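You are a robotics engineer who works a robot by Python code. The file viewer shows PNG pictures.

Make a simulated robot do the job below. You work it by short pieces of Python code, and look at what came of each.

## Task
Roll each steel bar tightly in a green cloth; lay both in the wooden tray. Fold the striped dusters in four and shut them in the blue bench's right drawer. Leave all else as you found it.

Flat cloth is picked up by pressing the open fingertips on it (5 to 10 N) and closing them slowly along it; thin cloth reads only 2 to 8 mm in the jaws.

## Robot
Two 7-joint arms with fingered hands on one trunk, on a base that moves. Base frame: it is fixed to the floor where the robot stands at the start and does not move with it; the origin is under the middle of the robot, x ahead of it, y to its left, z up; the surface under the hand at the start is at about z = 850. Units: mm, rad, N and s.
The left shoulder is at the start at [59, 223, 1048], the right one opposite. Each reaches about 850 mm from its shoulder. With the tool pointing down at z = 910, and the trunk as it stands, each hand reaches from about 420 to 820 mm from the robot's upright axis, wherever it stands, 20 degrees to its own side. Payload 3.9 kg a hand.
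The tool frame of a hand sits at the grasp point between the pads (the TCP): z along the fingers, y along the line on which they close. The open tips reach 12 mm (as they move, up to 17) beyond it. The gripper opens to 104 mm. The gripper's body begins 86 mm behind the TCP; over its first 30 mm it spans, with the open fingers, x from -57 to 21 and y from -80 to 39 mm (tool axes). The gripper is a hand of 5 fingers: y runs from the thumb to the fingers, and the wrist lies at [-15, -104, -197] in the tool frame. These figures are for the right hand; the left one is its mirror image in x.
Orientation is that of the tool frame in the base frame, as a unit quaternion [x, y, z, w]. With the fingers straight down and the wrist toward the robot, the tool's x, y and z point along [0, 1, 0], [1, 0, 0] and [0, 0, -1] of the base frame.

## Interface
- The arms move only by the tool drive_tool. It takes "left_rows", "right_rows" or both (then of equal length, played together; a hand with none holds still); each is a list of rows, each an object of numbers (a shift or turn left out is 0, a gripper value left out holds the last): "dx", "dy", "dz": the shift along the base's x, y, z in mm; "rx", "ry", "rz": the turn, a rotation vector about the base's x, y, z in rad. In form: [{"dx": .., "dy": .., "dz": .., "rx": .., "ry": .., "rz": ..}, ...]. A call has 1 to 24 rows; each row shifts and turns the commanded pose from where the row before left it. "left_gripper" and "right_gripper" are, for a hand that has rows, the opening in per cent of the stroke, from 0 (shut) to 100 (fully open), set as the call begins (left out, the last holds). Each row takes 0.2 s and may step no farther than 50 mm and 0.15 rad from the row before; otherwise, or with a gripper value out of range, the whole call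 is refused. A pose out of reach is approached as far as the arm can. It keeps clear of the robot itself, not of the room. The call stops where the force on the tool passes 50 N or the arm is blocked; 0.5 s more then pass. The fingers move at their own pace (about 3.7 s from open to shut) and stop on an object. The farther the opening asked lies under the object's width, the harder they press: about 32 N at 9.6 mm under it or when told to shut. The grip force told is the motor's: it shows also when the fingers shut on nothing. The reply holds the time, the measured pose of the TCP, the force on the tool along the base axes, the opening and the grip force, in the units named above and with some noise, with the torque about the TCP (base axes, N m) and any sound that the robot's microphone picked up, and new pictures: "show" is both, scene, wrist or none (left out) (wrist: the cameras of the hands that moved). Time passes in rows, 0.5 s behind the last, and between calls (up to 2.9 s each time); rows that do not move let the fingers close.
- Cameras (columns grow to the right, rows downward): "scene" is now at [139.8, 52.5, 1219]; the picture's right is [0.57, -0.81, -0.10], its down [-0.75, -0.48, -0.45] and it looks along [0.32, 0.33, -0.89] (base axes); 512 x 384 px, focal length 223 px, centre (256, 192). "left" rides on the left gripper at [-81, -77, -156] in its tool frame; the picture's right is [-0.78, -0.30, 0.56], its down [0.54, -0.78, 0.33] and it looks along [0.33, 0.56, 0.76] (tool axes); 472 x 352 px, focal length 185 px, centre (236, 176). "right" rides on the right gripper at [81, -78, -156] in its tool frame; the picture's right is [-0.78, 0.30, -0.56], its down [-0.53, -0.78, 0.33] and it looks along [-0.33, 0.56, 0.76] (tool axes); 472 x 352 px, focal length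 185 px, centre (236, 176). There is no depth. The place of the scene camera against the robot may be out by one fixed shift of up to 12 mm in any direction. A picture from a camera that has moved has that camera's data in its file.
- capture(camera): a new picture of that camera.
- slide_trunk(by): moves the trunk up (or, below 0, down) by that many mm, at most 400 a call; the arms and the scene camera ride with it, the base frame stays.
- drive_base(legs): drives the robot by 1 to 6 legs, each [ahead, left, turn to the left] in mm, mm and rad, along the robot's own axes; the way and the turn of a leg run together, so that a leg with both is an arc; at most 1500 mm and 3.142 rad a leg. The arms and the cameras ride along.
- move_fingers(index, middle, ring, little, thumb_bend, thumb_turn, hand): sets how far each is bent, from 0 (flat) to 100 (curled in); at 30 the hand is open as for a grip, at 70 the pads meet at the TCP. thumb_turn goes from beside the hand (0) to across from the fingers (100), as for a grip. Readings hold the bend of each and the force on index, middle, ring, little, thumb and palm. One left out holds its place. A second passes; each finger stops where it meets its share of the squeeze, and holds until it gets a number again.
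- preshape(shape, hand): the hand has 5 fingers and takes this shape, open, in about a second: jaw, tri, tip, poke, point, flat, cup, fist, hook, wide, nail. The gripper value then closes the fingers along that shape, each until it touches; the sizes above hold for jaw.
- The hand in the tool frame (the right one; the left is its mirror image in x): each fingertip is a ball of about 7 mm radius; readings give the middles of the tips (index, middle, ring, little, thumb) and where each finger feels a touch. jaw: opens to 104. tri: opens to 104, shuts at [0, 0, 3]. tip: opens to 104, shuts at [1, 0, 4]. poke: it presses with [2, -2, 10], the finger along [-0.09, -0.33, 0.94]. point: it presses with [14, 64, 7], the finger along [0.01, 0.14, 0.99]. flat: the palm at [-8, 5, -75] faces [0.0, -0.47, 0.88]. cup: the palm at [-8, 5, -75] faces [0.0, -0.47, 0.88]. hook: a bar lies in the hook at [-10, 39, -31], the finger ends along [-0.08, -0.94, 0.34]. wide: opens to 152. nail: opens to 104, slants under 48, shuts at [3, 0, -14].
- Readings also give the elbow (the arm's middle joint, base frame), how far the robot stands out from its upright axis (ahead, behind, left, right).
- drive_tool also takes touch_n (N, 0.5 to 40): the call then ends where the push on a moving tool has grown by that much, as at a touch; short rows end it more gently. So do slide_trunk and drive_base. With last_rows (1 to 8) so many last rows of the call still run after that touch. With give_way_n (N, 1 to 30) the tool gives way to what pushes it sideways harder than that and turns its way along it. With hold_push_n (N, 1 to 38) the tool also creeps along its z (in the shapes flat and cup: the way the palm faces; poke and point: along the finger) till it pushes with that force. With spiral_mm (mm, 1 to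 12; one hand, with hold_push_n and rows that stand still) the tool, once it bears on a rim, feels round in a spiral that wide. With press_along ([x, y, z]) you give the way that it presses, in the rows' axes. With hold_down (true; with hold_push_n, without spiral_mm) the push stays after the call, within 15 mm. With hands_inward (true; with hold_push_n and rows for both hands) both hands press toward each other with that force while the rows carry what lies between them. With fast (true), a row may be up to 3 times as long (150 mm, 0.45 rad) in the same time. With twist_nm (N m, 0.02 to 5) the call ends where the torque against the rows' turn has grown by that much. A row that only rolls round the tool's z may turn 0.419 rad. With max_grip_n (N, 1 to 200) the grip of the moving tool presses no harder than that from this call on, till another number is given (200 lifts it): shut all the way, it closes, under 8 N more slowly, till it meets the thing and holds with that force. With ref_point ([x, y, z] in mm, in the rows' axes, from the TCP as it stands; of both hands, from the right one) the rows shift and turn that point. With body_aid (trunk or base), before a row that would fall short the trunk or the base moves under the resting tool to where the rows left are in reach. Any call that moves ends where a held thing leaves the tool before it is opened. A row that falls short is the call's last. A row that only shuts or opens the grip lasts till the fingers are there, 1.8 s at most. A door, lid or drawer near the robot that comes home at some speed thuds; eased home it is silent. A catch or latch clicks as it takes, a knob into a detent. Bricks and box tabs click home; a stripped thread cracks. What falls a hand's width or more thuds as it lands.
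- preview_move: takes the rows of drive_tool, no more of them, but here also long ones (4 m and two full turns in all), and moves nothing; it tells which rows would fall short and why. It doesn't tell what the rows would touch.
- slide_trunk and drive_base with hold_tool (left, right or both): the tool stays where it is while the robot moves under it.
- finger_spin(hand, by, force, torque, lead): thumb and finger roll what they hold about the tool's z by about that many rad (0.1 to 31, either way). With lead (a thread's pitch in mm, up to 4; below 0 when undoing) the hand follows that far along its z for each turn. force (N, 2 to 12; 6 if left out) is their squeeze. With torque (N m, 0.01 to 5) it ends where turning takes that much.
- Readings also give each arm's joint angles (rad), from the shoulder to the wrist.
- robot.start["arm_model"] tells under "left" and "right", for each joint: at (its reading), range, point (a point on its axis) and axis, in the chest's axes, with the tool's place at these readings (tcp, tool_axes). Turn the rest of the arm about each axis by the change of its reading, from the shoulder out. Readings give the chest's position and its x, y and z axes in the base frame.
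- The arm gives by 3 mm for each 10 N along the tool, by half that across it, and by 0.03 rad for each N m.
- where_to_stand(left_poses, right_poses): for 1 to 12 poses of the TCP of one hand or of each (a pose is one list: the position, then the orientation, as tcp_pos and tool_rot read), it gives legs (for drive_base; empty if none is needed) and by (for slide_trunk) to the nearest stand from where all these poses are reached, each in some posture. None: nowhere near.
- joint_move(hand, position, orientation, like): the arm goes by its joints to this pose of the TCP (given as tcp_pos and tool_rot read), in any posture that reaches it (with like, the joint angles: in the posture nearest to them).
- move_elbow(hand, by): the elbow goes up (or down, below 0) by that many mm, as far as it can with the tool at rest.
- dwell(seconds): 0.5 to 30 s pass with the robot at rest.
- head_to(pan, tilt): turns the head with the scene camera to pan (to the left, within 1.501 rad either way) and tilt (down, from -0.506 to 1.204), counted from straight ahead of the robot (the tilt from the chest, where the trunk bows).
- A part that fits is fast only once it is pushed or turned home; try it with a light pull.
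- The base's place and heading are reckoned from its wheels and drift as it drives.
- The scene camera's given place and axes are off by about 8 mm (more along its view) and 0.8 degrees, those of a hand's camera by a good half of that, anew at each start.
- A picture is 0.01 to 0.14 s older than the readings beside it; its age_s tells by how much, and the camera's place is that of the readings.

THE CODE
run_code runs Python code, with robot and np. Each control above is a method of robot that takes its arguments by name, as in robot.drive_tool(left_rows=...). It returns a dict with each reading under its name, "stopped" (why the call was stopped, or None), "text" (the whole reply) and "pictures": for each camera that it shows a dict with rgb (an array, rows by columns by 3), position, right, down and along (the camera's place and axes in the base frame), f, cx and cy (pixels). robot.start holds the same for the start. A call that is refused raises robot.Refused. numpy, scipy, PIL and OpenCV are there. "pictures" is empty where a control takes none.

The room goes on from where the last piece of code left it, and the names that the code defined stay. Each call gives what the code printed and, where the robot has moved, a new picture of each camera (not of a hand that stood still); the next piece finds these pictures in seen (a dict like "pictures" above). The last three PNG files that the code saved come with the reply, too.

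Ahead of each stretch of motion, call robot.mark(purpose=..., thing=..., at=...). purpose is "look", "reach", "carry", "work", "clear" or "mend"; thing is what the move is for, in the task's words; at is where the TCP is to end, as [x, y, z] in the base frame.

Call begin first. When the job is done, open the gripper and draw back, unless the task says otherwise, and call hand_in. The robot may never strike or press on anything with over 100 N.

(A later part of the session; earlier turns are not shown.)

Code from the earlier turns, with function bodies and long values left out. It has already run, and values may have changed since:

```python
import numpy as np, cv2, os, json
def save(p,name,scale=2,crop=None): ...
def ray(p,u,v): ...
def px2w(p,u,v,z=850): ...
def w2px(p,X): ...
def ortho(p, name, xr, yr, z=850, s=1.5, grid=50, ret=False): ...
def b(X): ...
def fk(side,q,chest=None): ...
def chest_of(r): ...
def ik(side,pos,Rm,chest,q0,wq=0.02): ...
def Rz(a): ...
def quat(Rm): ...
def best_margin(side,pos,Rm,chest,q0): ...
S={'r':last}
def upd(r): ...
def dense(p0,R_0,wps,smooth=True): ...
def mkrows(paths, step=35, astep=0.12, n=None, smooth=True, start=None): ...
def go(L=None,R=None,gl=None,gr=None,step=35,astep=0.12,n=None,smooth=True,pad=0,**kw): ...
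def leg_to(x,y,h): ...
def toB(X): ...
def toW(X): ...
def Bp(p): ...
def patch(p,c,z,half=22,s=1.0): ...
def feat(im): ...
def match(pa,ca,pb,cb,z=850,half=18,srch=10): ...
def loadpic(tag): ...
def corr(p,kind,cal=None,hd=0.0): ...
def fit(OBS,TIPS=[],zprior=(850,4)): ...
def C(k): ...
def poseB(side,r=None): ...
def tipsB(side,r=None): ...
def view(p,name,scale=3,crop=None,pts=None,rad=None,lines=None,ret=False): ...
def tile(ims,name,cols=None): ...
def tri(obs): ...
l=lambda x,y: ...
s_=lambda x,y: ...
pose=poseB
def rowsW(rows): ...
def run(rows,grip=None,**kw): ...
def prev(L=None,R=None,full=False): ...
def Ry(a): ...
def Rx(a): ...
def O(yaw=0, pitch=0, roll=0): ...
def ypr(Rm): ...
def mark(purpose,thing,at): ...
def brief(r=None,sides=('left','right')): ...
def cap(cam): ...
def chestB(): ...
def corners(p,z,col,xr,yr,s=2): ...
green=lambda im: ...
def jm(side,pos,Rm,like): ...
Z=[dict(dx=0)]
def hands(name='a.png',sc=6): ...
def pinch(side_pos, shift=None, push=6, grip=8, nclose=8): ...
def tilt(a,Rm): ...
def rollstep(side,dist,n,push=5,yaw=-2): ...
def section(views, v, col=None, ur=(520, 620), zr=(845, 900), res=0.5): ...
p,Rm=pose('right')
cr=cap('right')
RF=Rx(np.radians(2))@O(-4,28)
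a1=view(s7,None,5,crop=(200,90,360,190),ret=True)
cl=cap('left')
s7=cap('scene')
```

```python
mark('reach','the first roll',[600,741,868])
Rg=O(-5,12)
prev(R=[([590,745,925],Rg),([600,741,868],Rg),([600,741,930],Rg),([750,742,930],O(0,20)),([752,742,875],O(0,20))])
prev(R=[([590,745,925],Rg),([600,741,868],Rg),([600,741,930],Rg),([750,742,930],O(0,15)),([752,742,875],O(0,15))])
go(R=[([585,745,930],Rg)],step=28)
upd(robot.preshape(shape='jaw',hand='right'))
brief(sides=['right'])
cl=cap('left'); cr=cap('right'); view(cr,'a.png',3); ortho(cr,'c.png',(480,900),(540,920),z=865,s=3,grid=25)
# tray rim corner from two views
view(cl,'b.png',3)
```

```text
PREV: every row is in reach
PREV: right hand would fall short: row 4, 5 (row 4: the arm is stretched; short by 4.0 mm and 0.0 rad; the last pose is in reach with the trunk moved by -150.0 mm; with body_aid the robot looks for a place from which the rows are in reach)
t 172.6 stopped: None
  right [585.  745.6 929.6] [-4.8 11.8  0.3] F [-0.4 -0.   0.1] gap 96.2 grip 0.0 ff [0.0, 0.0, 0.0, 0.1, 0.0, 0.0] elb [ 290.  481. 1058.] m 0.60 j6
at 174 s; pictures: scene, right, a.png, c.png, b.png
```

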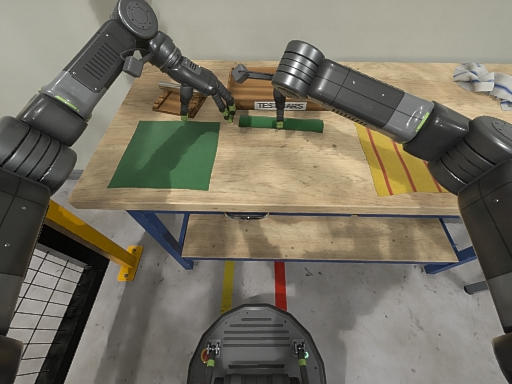

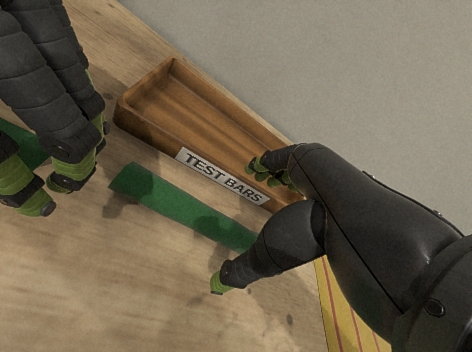

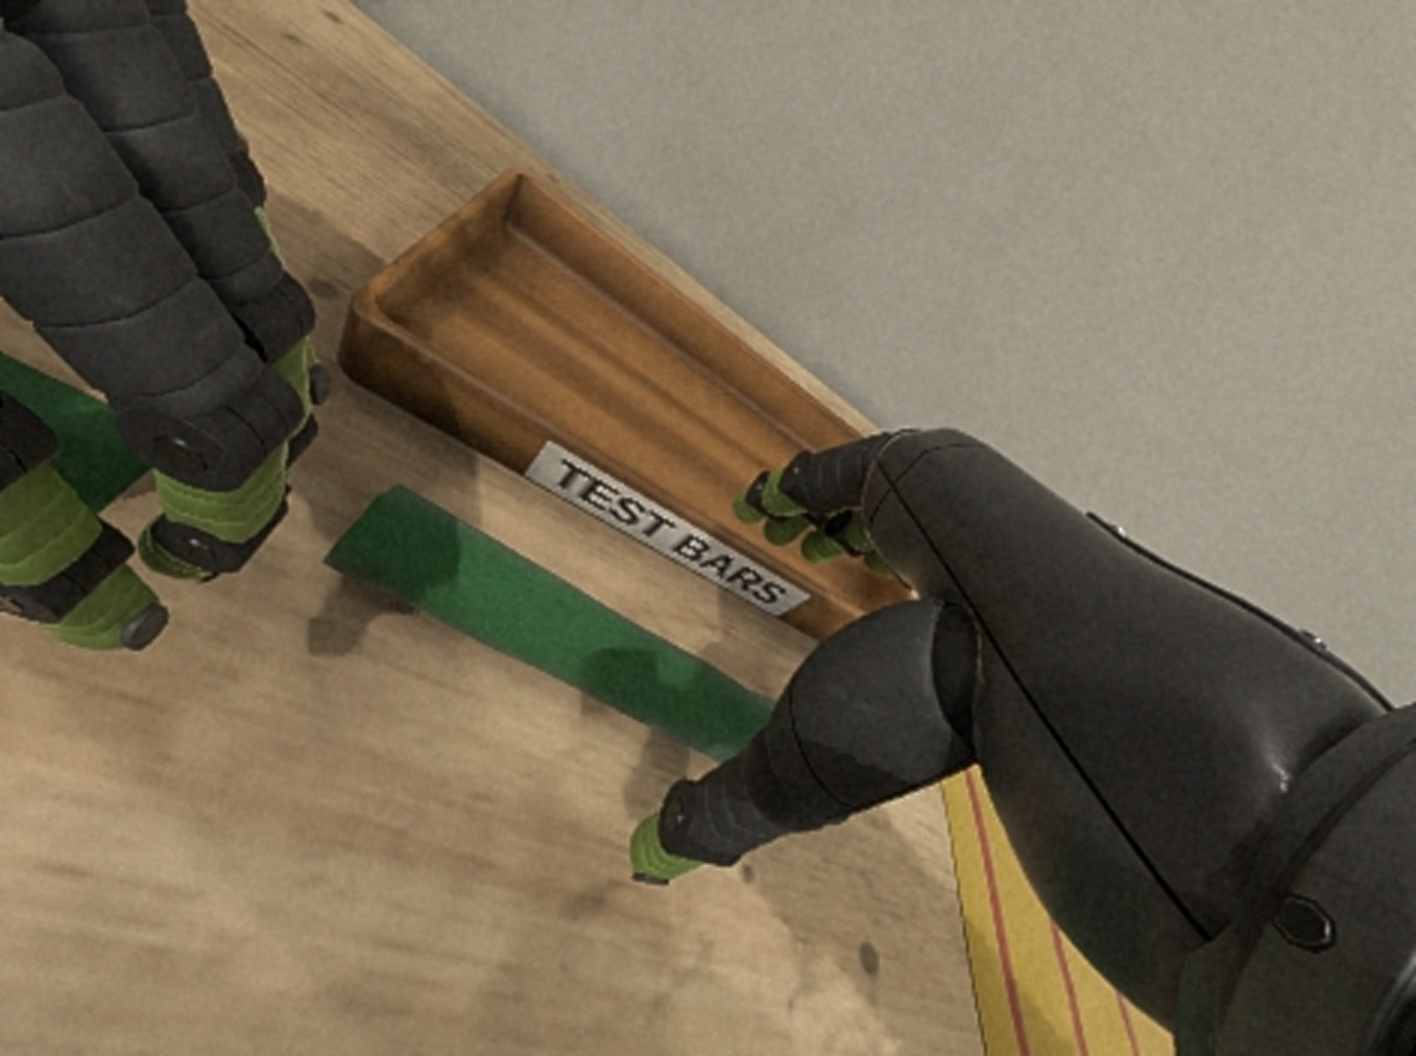

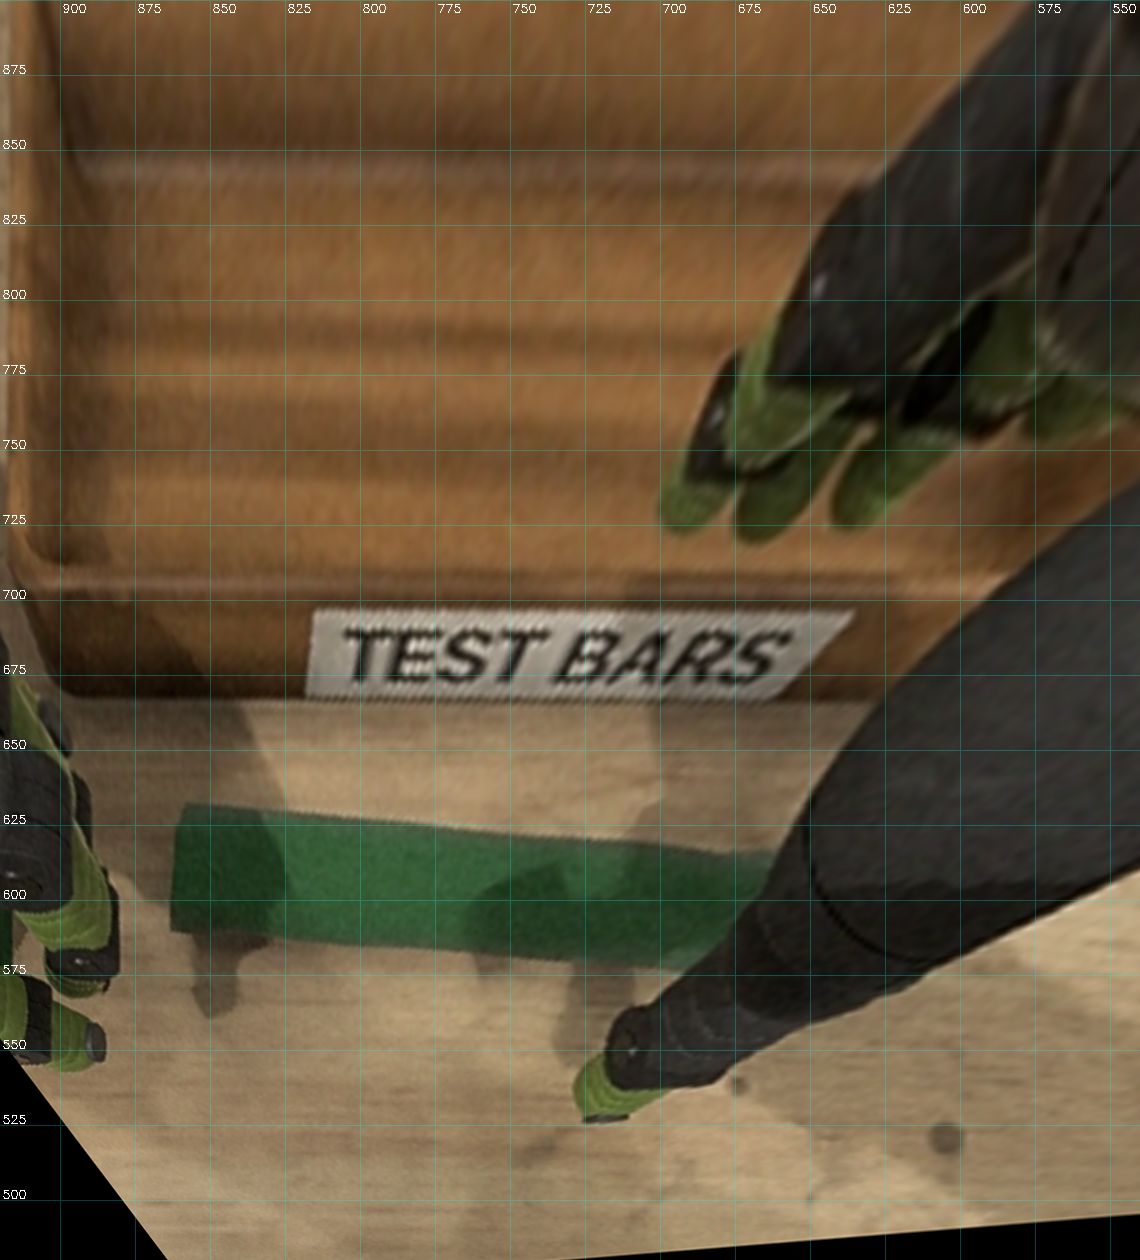

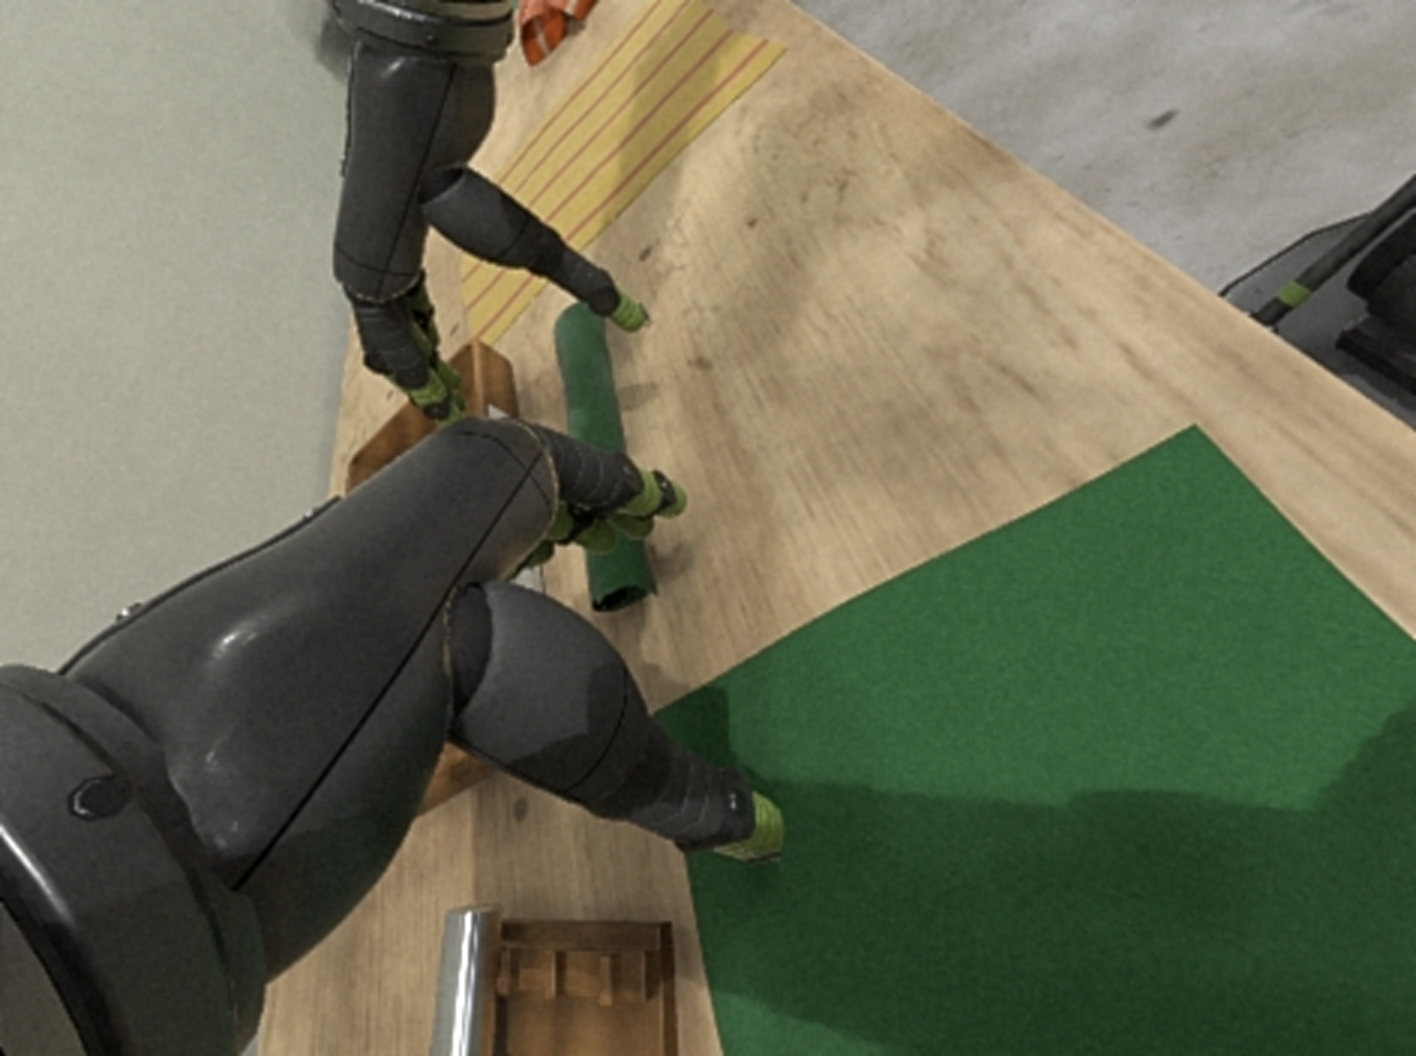

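```python
Rg=O(-5,8); G=np.array([600.5,742,868.])
mark('reach','the first roll',G)
go(L=[([590,1000,960],O(-55,12)),([660,1060,965],O(-20,28))],R=[([592,744,920],O(-5,10)),(G+[-2,0,32],Rg)],gl=44,gr=52,step=25,astep=0.11); brief()
go(R=[(G,Rg)],step=12); brief(sides=['right'])
run({'right':Z*7},{'right':0},max_grip_n=16); brief(sides=['right']); print(S['r']['right_fingertips'],S['r'].get('right_touch'))
cr=cap('right'); view(cr,'a.png',3)
```

```text
t 177.9 stopped: None
  left [ 660.3 1060.4  965.4] [-19.6  28.    0. ] F [-0.1 -0.3 -0.8] gap 45.6 grip 0.1 ff [0.1, 0.1, 0.1, 0.0, 0.0, 0.0] elb [ 211. 1235. 1022.] m 1.13 j2
  right [598.6 741.5 899.7] [-5.4  7.9 -0.5] F [-0.4  0.2  0. ] gap 54.1 grip 0.1 ff [0.0, 0.1, 0.1, 0.1, 0.0, 0.0] elb [ 292.  492. 1048.] m 0.65 j6
t 179.0 stopped: None
  right [599.8 741.8 867.6] [-4.8  7.9  0. ] F [-0.4  0.1  0. ] gap 54.1 grip 0.1 ff [0.0, 0.0, 0.0, 0.0, 0.0, 0.0] elb [ 289.  491. 1031.] m 0.71 j6
t 182.6 stopped: None
  right [600.7 741.5 870.6] [-4.7  8.1  0.4] F [-1.9 -1.   4.7] gap 15.6 grip 15.8 ff [0.2, 0.1, 0.2, 0.1, 0.1, 0.0] elb [ 289.  491. 1032.] m 0.71 j6
[[6.5, 15.1, 4.9], [-11.0, 12.5, 4.6], [-28.2, 10.2, -0.1], [-42.0, 9.0, -11.7], [1.6, -24.7, 4.0]] None
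at 183 s; pictures: scene, right, left, a.png
```

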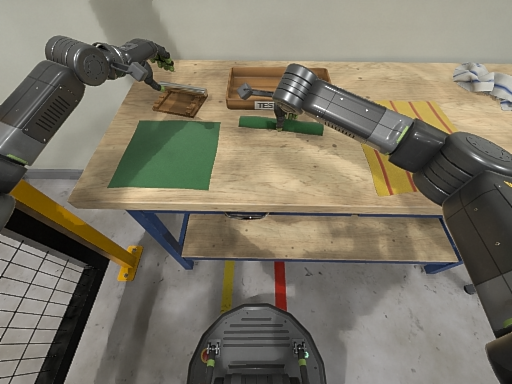

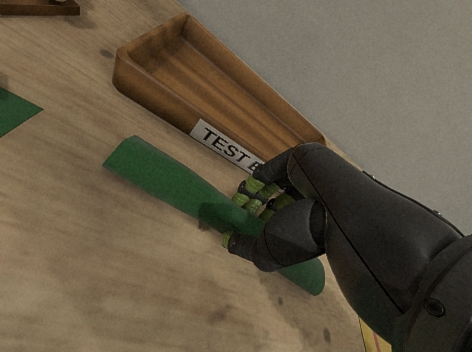

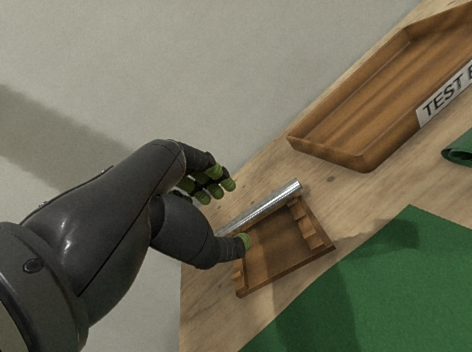

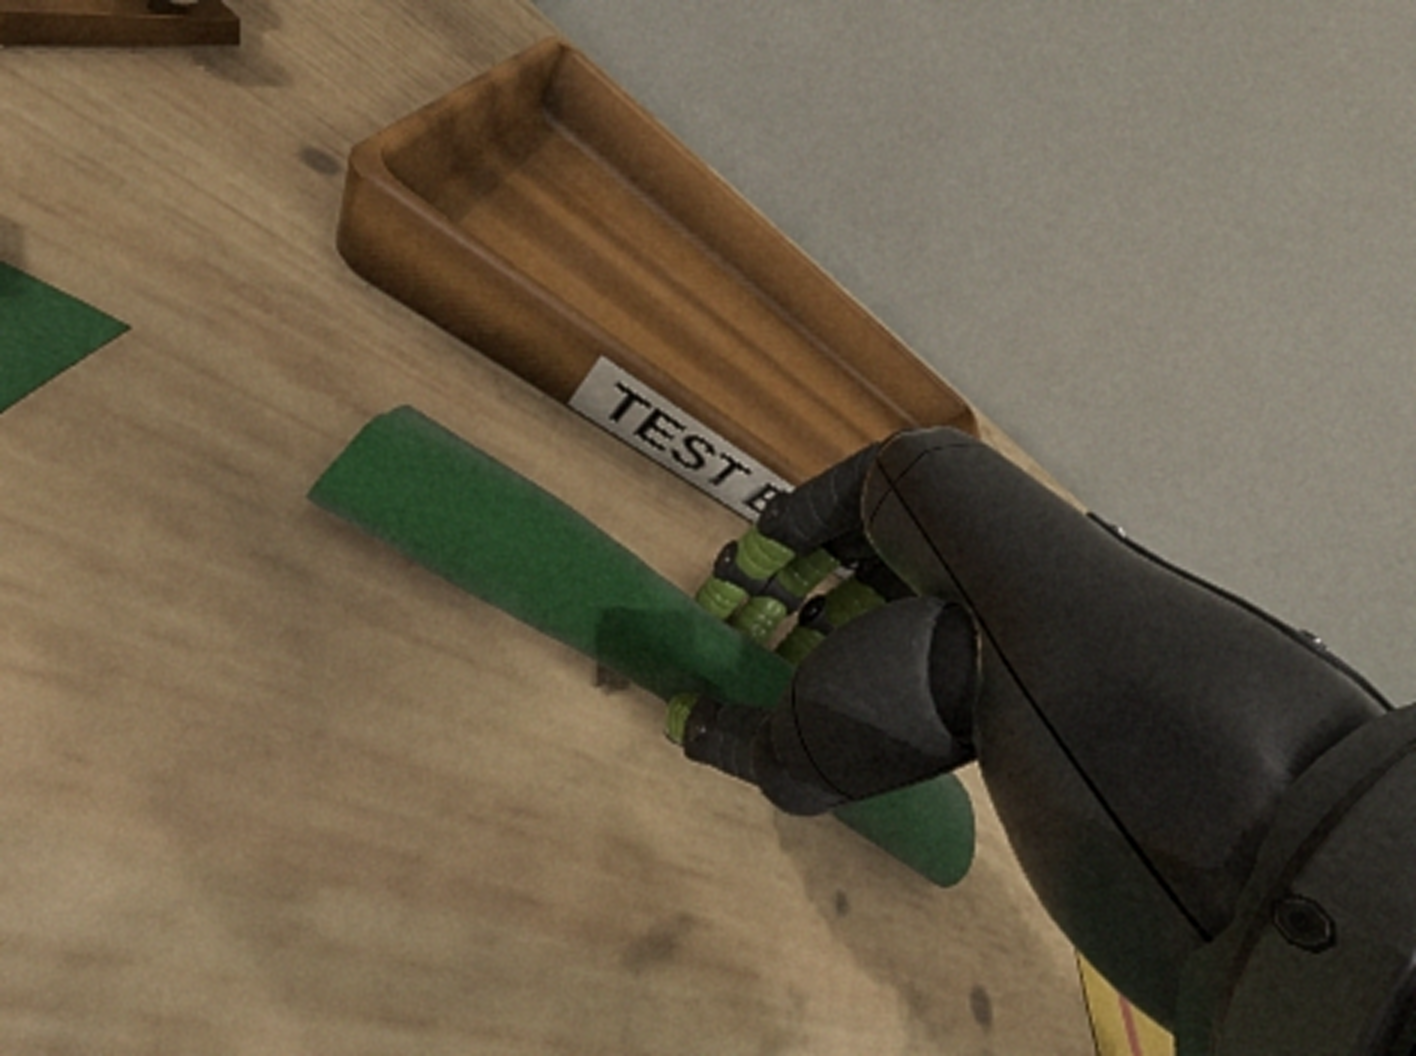

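```python
mark('carry','the first roll',[752,742,876])
run({'right':[dict(dz=3)]*4+Z*3}); brief(sides=['right']); print(S['r']['right_fingertips'],S['r']['right_torque'])
cr=cap('right'); view(cr,'a.png',3); view(cap('scene'),'b.png',8,crop=(200,80,360,180))
```

```text
t 185.8 stopped: None
  right [600.6 742.3 883.6] [-4.7  8.2  0.4] F [-1.3  0.2  5.8] gap 6.5 grip 15.9 ff [0.0, 0.0, 0.0, 0.0, 0.1, 0.0] elb [ 289.  490. 1041.] m 0.70 j6
[[6.7, 7.8, 4.3], [-12.2, 8.8, 4.0], [-26.6, 6.9, -1.0], [-42.4, 4.9, -12.2], [1.3, -7.6, 0.6]] [0.01, -0.03, 0.0]
at 186 s; pictures: scene, right, a.png, b.png
```

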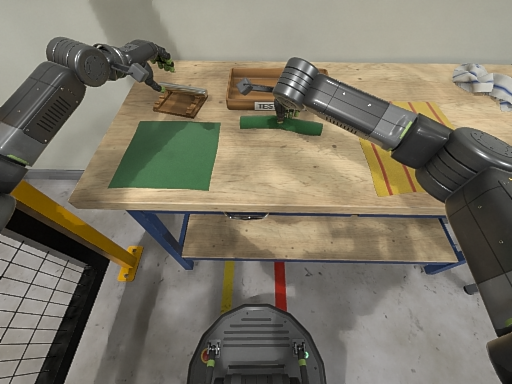

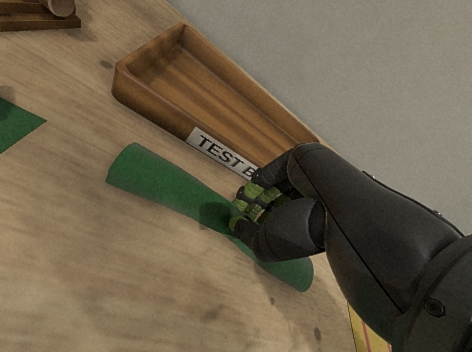

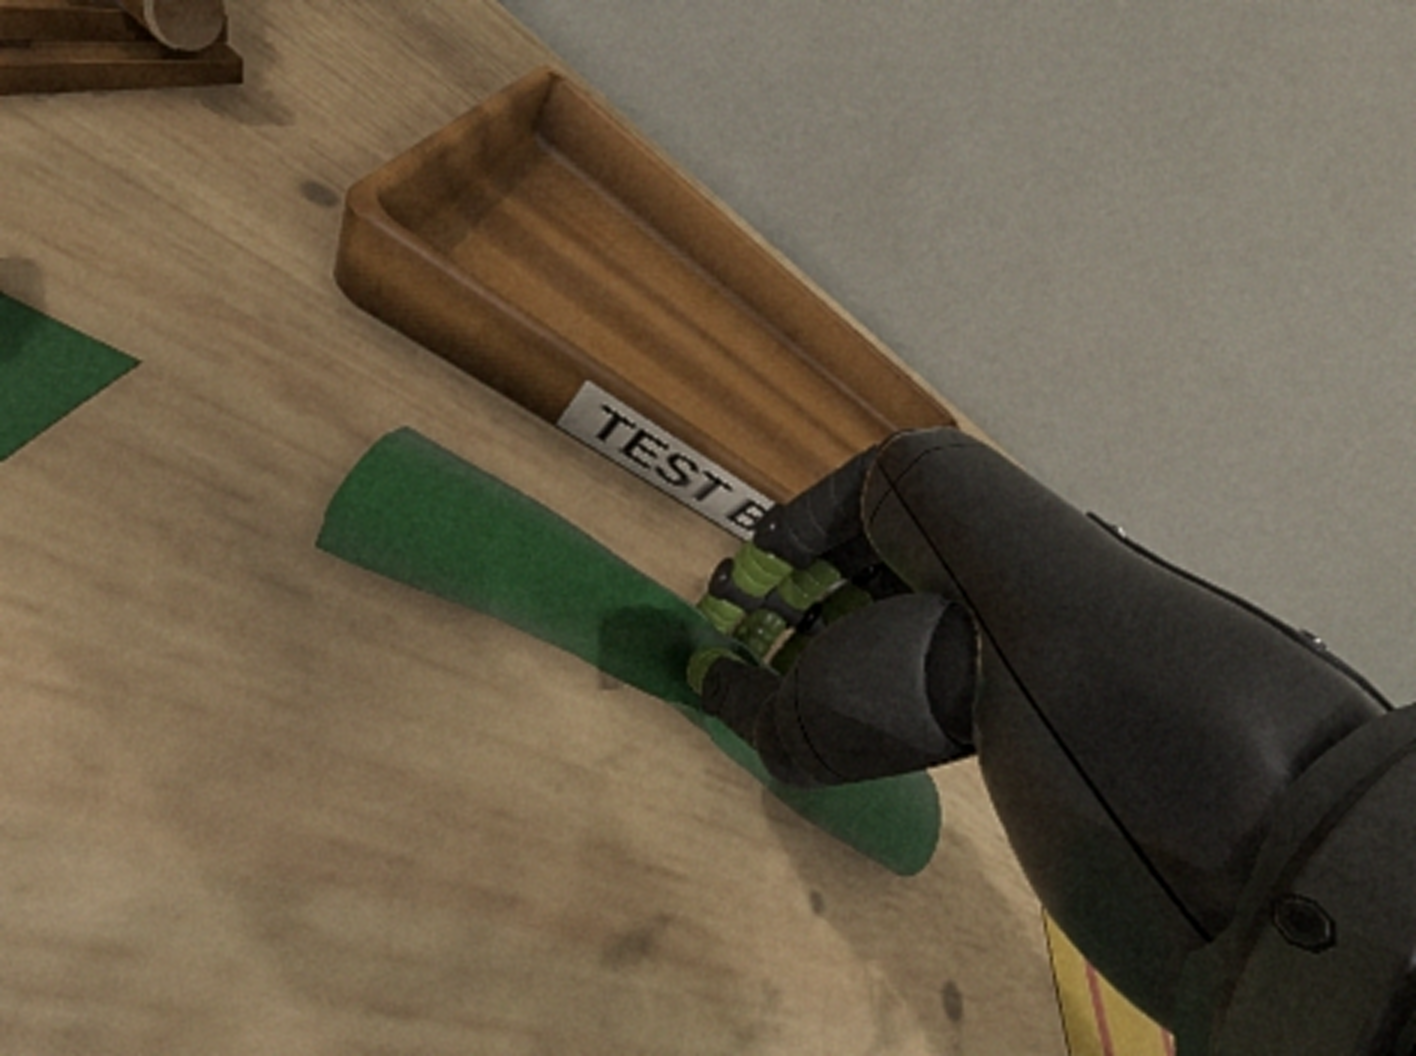

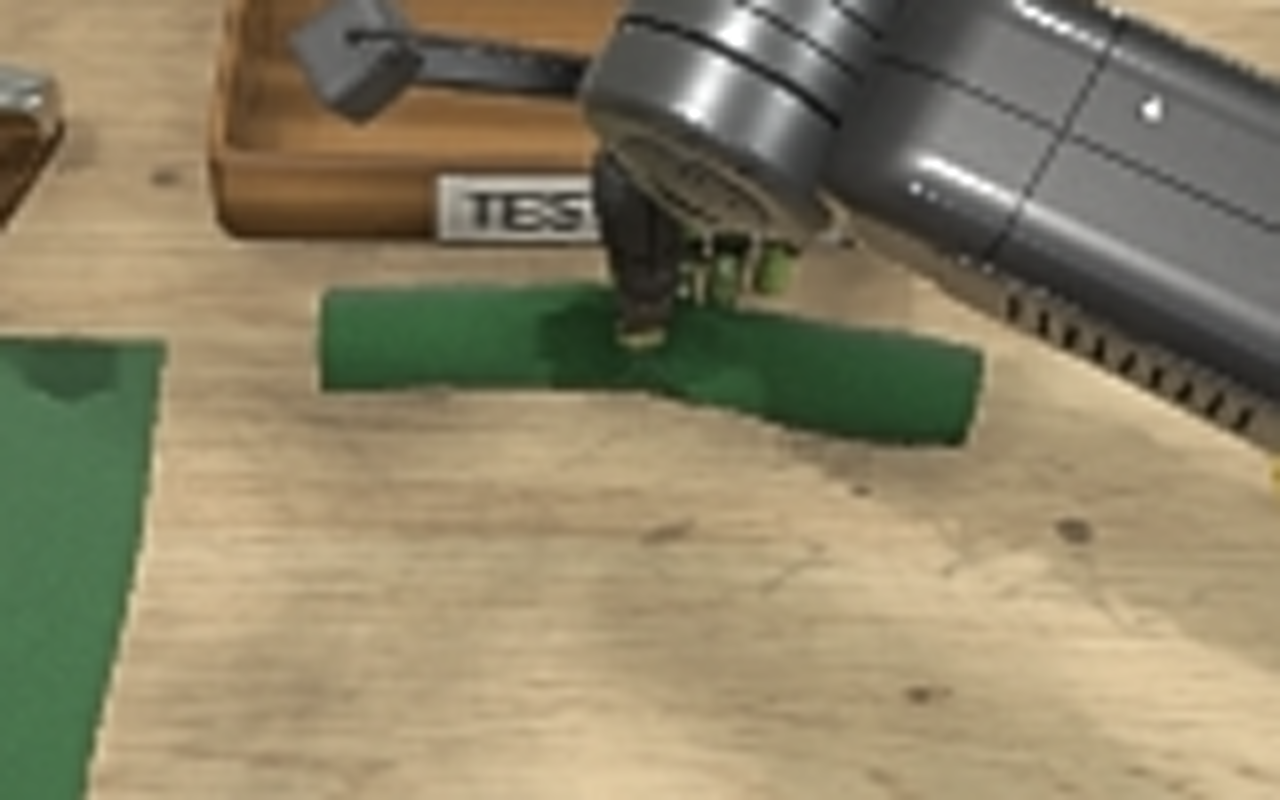

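```python
mark('mend','the first roll',[598,742,900])
run({'right':[dict(dz=1)]*4+[dict(dz=3,ry=0.02)]*6},{'right':58},max_grip_n=200); brief(sides=['right'])
cr=cap('right'); cl=cap('left'); view(cr,'a.png',3); view(cap('scene'),'b.png',8,crop=(200,80,360,180)); ortho(cr,'c.png',(500,700),(590,900),z=865,s=4,grid=25)
```

```text
t 188.3 stopped: None
  right [600.1 742.4 902.3] [-4.7  1.5 -0.3] F [-0.6  0.   0.3] gap 60.9 grip 0.1 ff [0.0, 0.1, 0.1, 0.1, 0.1, 0.1] elb [ 297.  505. 1057.] m 0.63 j6
at 188 s; pictures: scene, right, a.png, b.png, c.png
```

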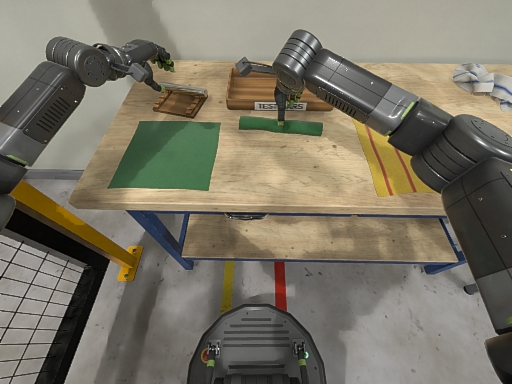

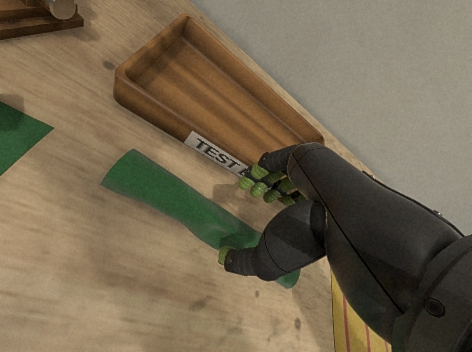

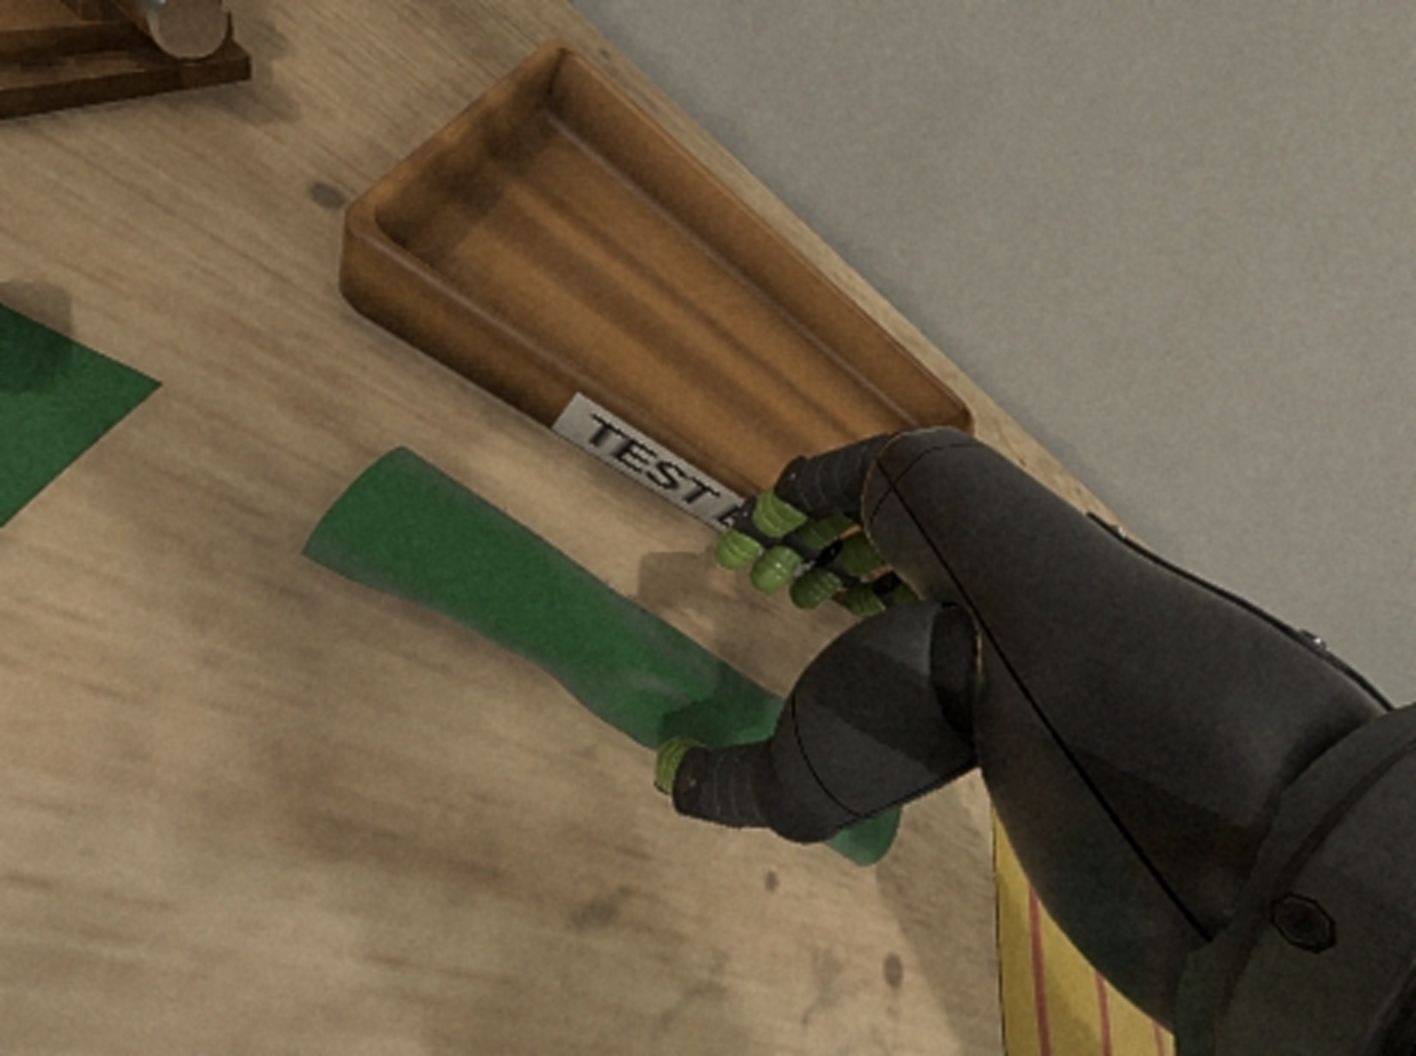

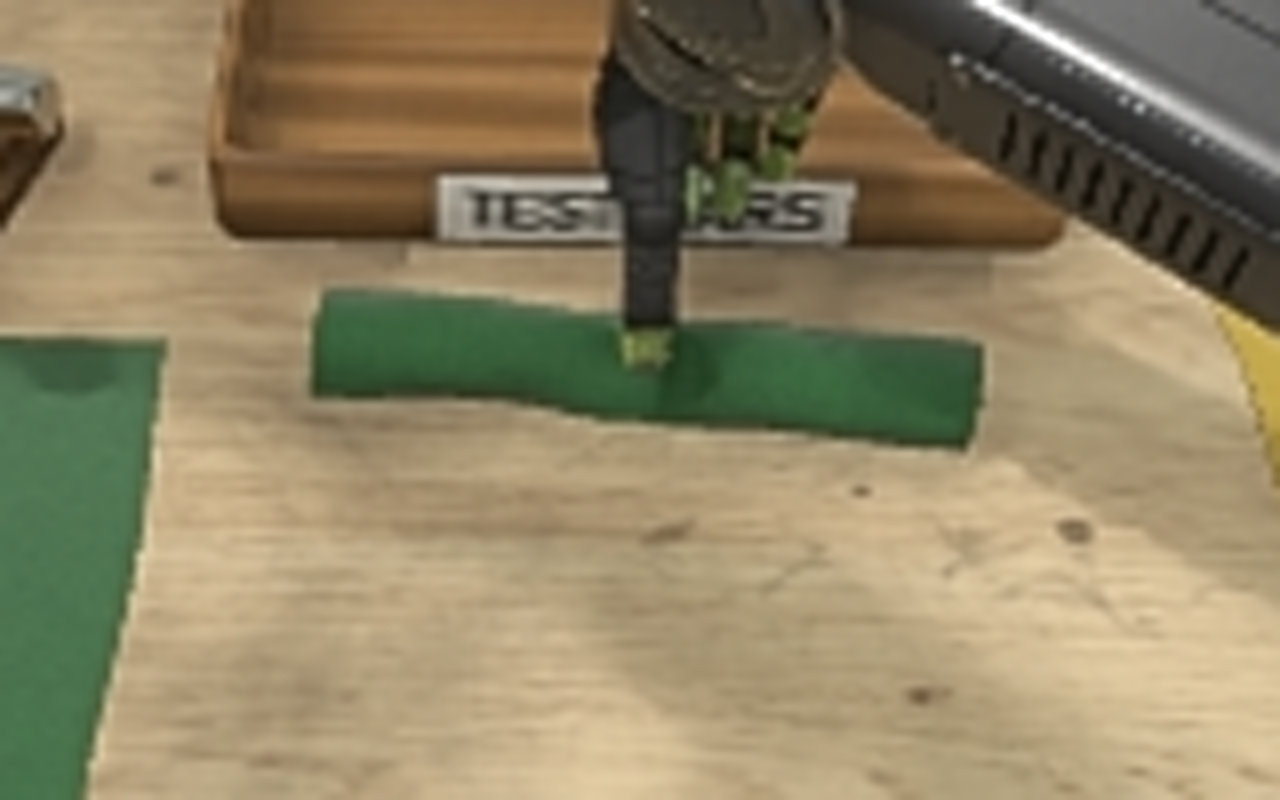

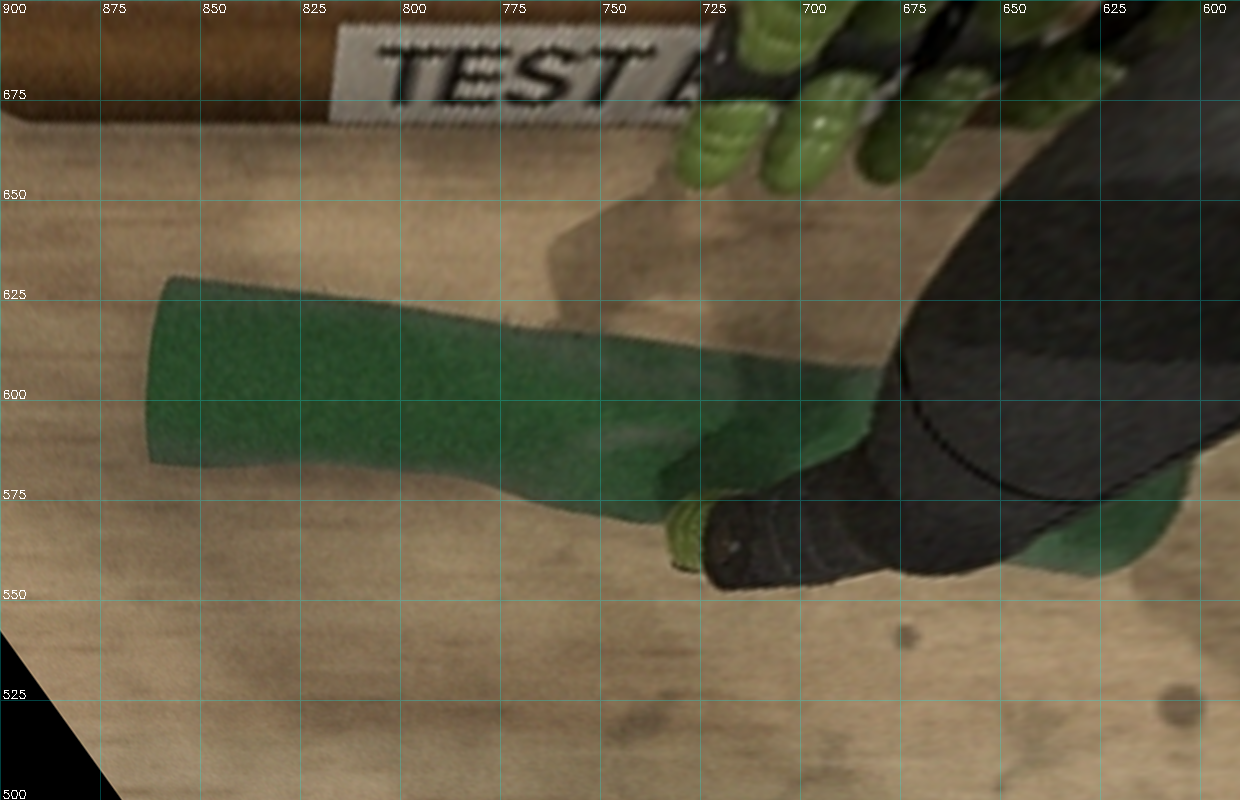

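```python
Rg=O(-7,0); G=np.array([595.5,742,863.])
mark('mend','the first roll',G)
go(R=[(G+[0,0,20],Rg),(G,Rg)],step=11); brief(sides=['right'])
run({'right':Z*8},{'right':18}); brief(sides=['right']); print(S['r']['right_fingertips'])
run({'right':[dict(dz=2)]*4+Z*3}); brief(sides=['right']); print(S['r']['right_fingertips'],S['r']['right_torque'])
cr=cap('right'); view(cr,'a.png',3); view(cap('scene'),'b.png',8,crop=(200,80,360,180))
```

```text
t 189.5 stopped: None
  right [596.3 741.2 863. ] [-6.9 -0.  -0.2] F [-0.6  0.3  0.2] gap 60.9 grip 0.0 ff [0.1, 0.0, 0.1, 0.0, 0.1, 0.0] elb [ 293.  508. 1037.] m 0.65 j6
t 192.3 stopped: None
  right [596.3 741.1 862.8] [-6.9  0.1 -0.2] F [-0.1 -0.1  0.2] gap 18.4 grip 0.6 ff [0.0, 0.0, 0.0, 0.0, 0.0, 0.0] elb [ 293.  508. 1037.] m 0.65 j6
[[5.8, 18.1, 5.3], [-10.8, 16.1, 3.9], [-28.4, 13.6, 0.7], [-43.3, 12.2, -12.7], [0.7, -22.8, 3.4]]
t 194.3 stopped: None
  right [596.  741.2 871. ] [-6.9 -0.  -0.2] F [-0.8  0.5 -0.5] gap 18.7 grip 0.3 ff [0.0, 0.0, 0.0, 0.1, 0.0, 0.0] elb [ 294.  507. 1044.] m 0.65 j6
[[6.7, 17.0, 5.1], [-10.8, 16.1, 3.9], [-28.2, 12.8, 1.0], [-42.9, 11.1, -12.2], [-0.4, -23.8, 4.1]] [-0.03, -0.04, -0.02]
at 195 s; pictures: scene, right, a.png, b.png
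```

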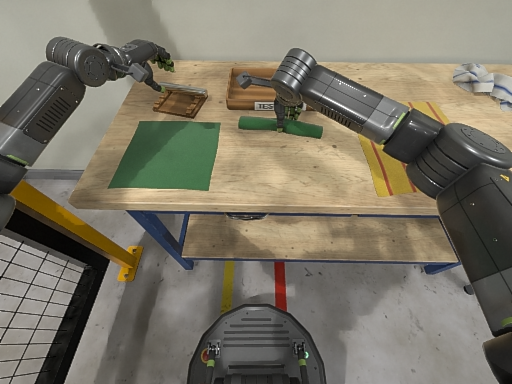

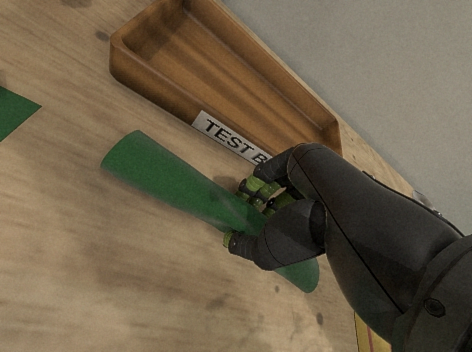

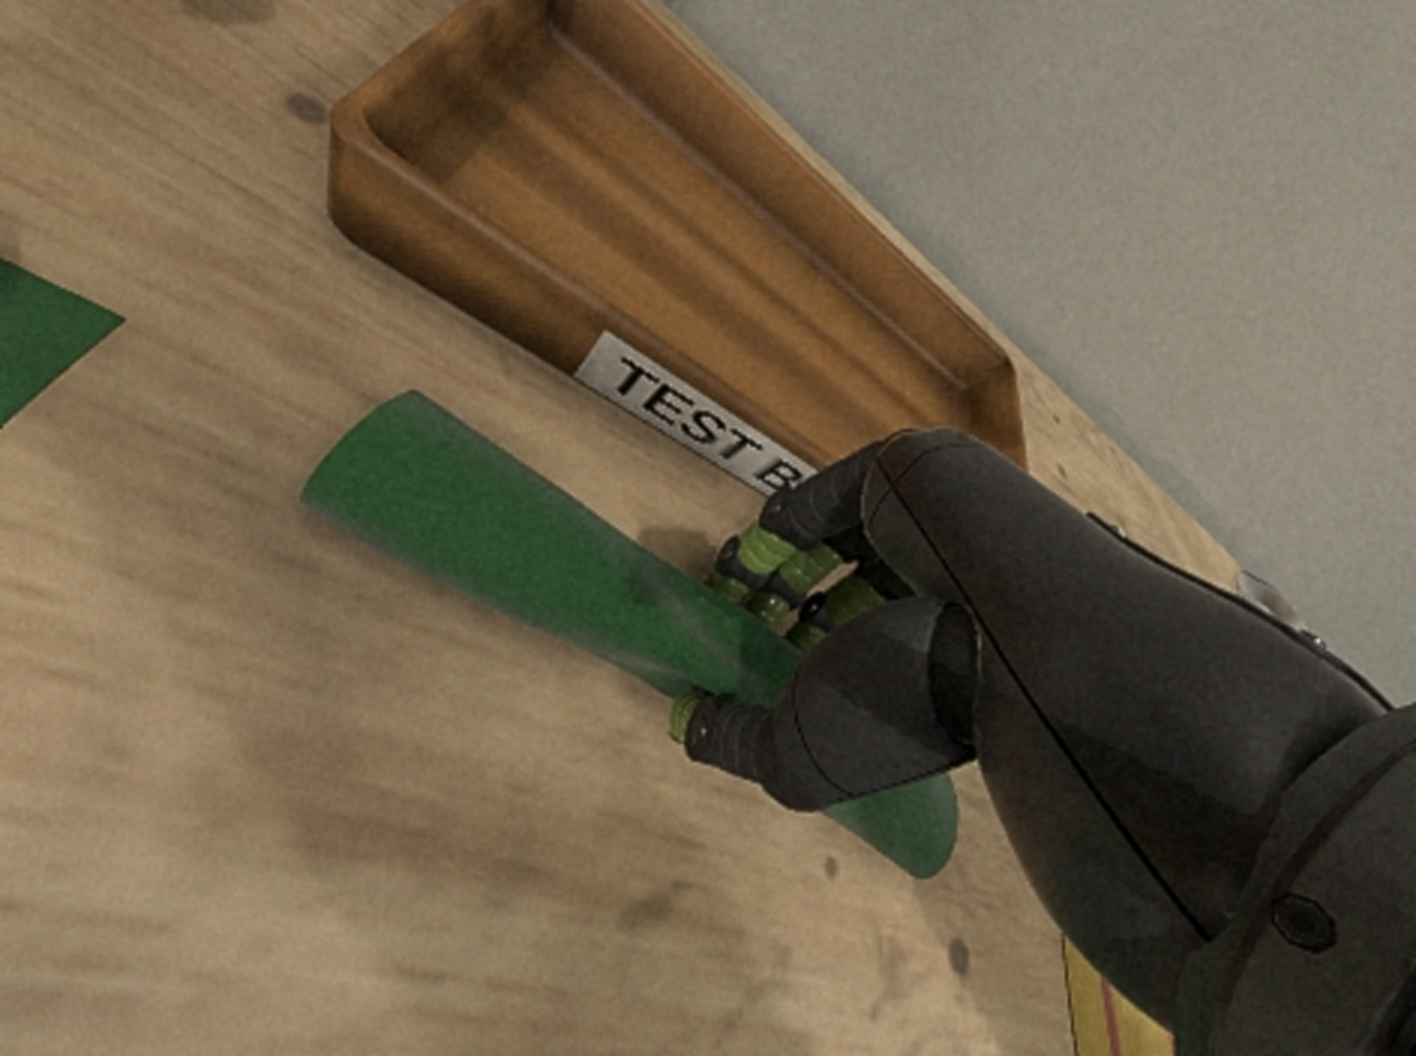

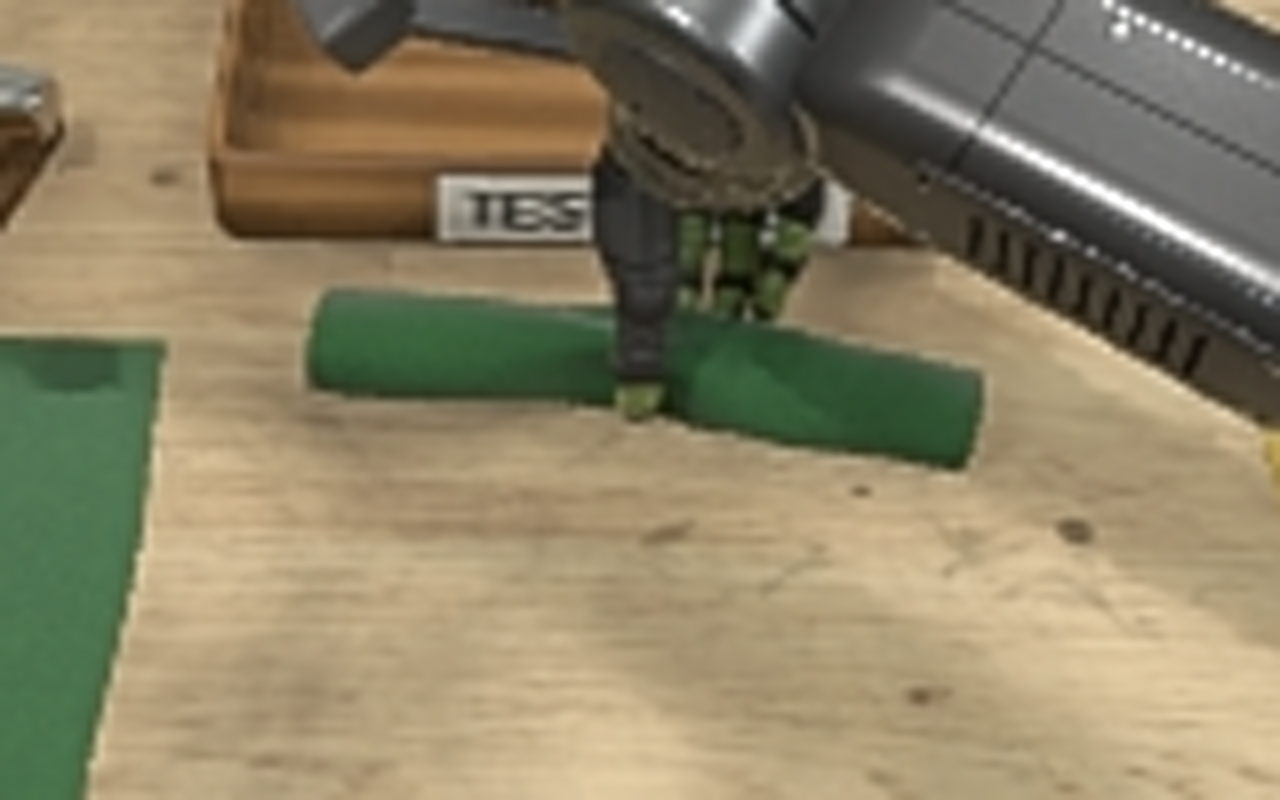

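```python
run({'right':[dict(dz=-3)]*3+Z*2},{'right':30}); brief(sides=['right'])
run({'right':Z*6},{'right':0},max_grip_n=14); brief(sides=['right']); print(S['r']['right_fingertips'])
run({'right':[dict(dz=2)]*4+Z*3}); brief(sides=['right']); print(S['r']['right_fingertips'],S['r']['right_torque'])
cr=cap('right'); view(cr,'a.png',3); view(cap('scene'),'b.png',8,crop=(200,80,360,180))
```

```text
t 196.0 stopped: None
  right [596.2 740.9 861.7] [-6.9  0.1 -0.2] F [-0.6  0.   0.3] gap 29.9 grip 0.0 ff [0.0, 0.0, 0.1, 0.0, 0.0, 0.0] elb [ 293.  507. 1039.] m 0.66 j6
t 198.9 stopped: None
  right [596.3 740.7 862.3] [-6.9 -0.2  0. ] F [-1.8 -0.7  0.5] gap 10.2 grip 13.3 ff [1.5, 3.8, 0.1, 0.0, 0.2, 0.1] elb [ 293.  507. 1040.] m 0.66 j6
[[6.0, 14.4, 5.1], [-11.3, 9.8, 4.5], [-28.4, 5.6, 2.1], [-43.3, 5.5, -12.4], [2.3, -24.2, 3.8]]
t 200.9 stopped: None
  right [596.2 741.3 868.1] [-6.9 -0.2  0.1] F [-2.4  0.7 -6. ] gap 8.2 grip 13.6 ff [0.7, 0.1, 0.0, 0.0, 0.3, 0.0] elb [ 294.  507. 1042.] m 0.65 j6
[[5.7, 14.9, 4.5], [-11.1, 10.0, 6.0], [-27.7, 5.2, 1.4], [-41.8, 3.8, -12.2], [3.3, -24.4, 3.9]] [0.03, -0.15, 0.0]
at 202 s; pictures: scene, right, a.png, b.png
```

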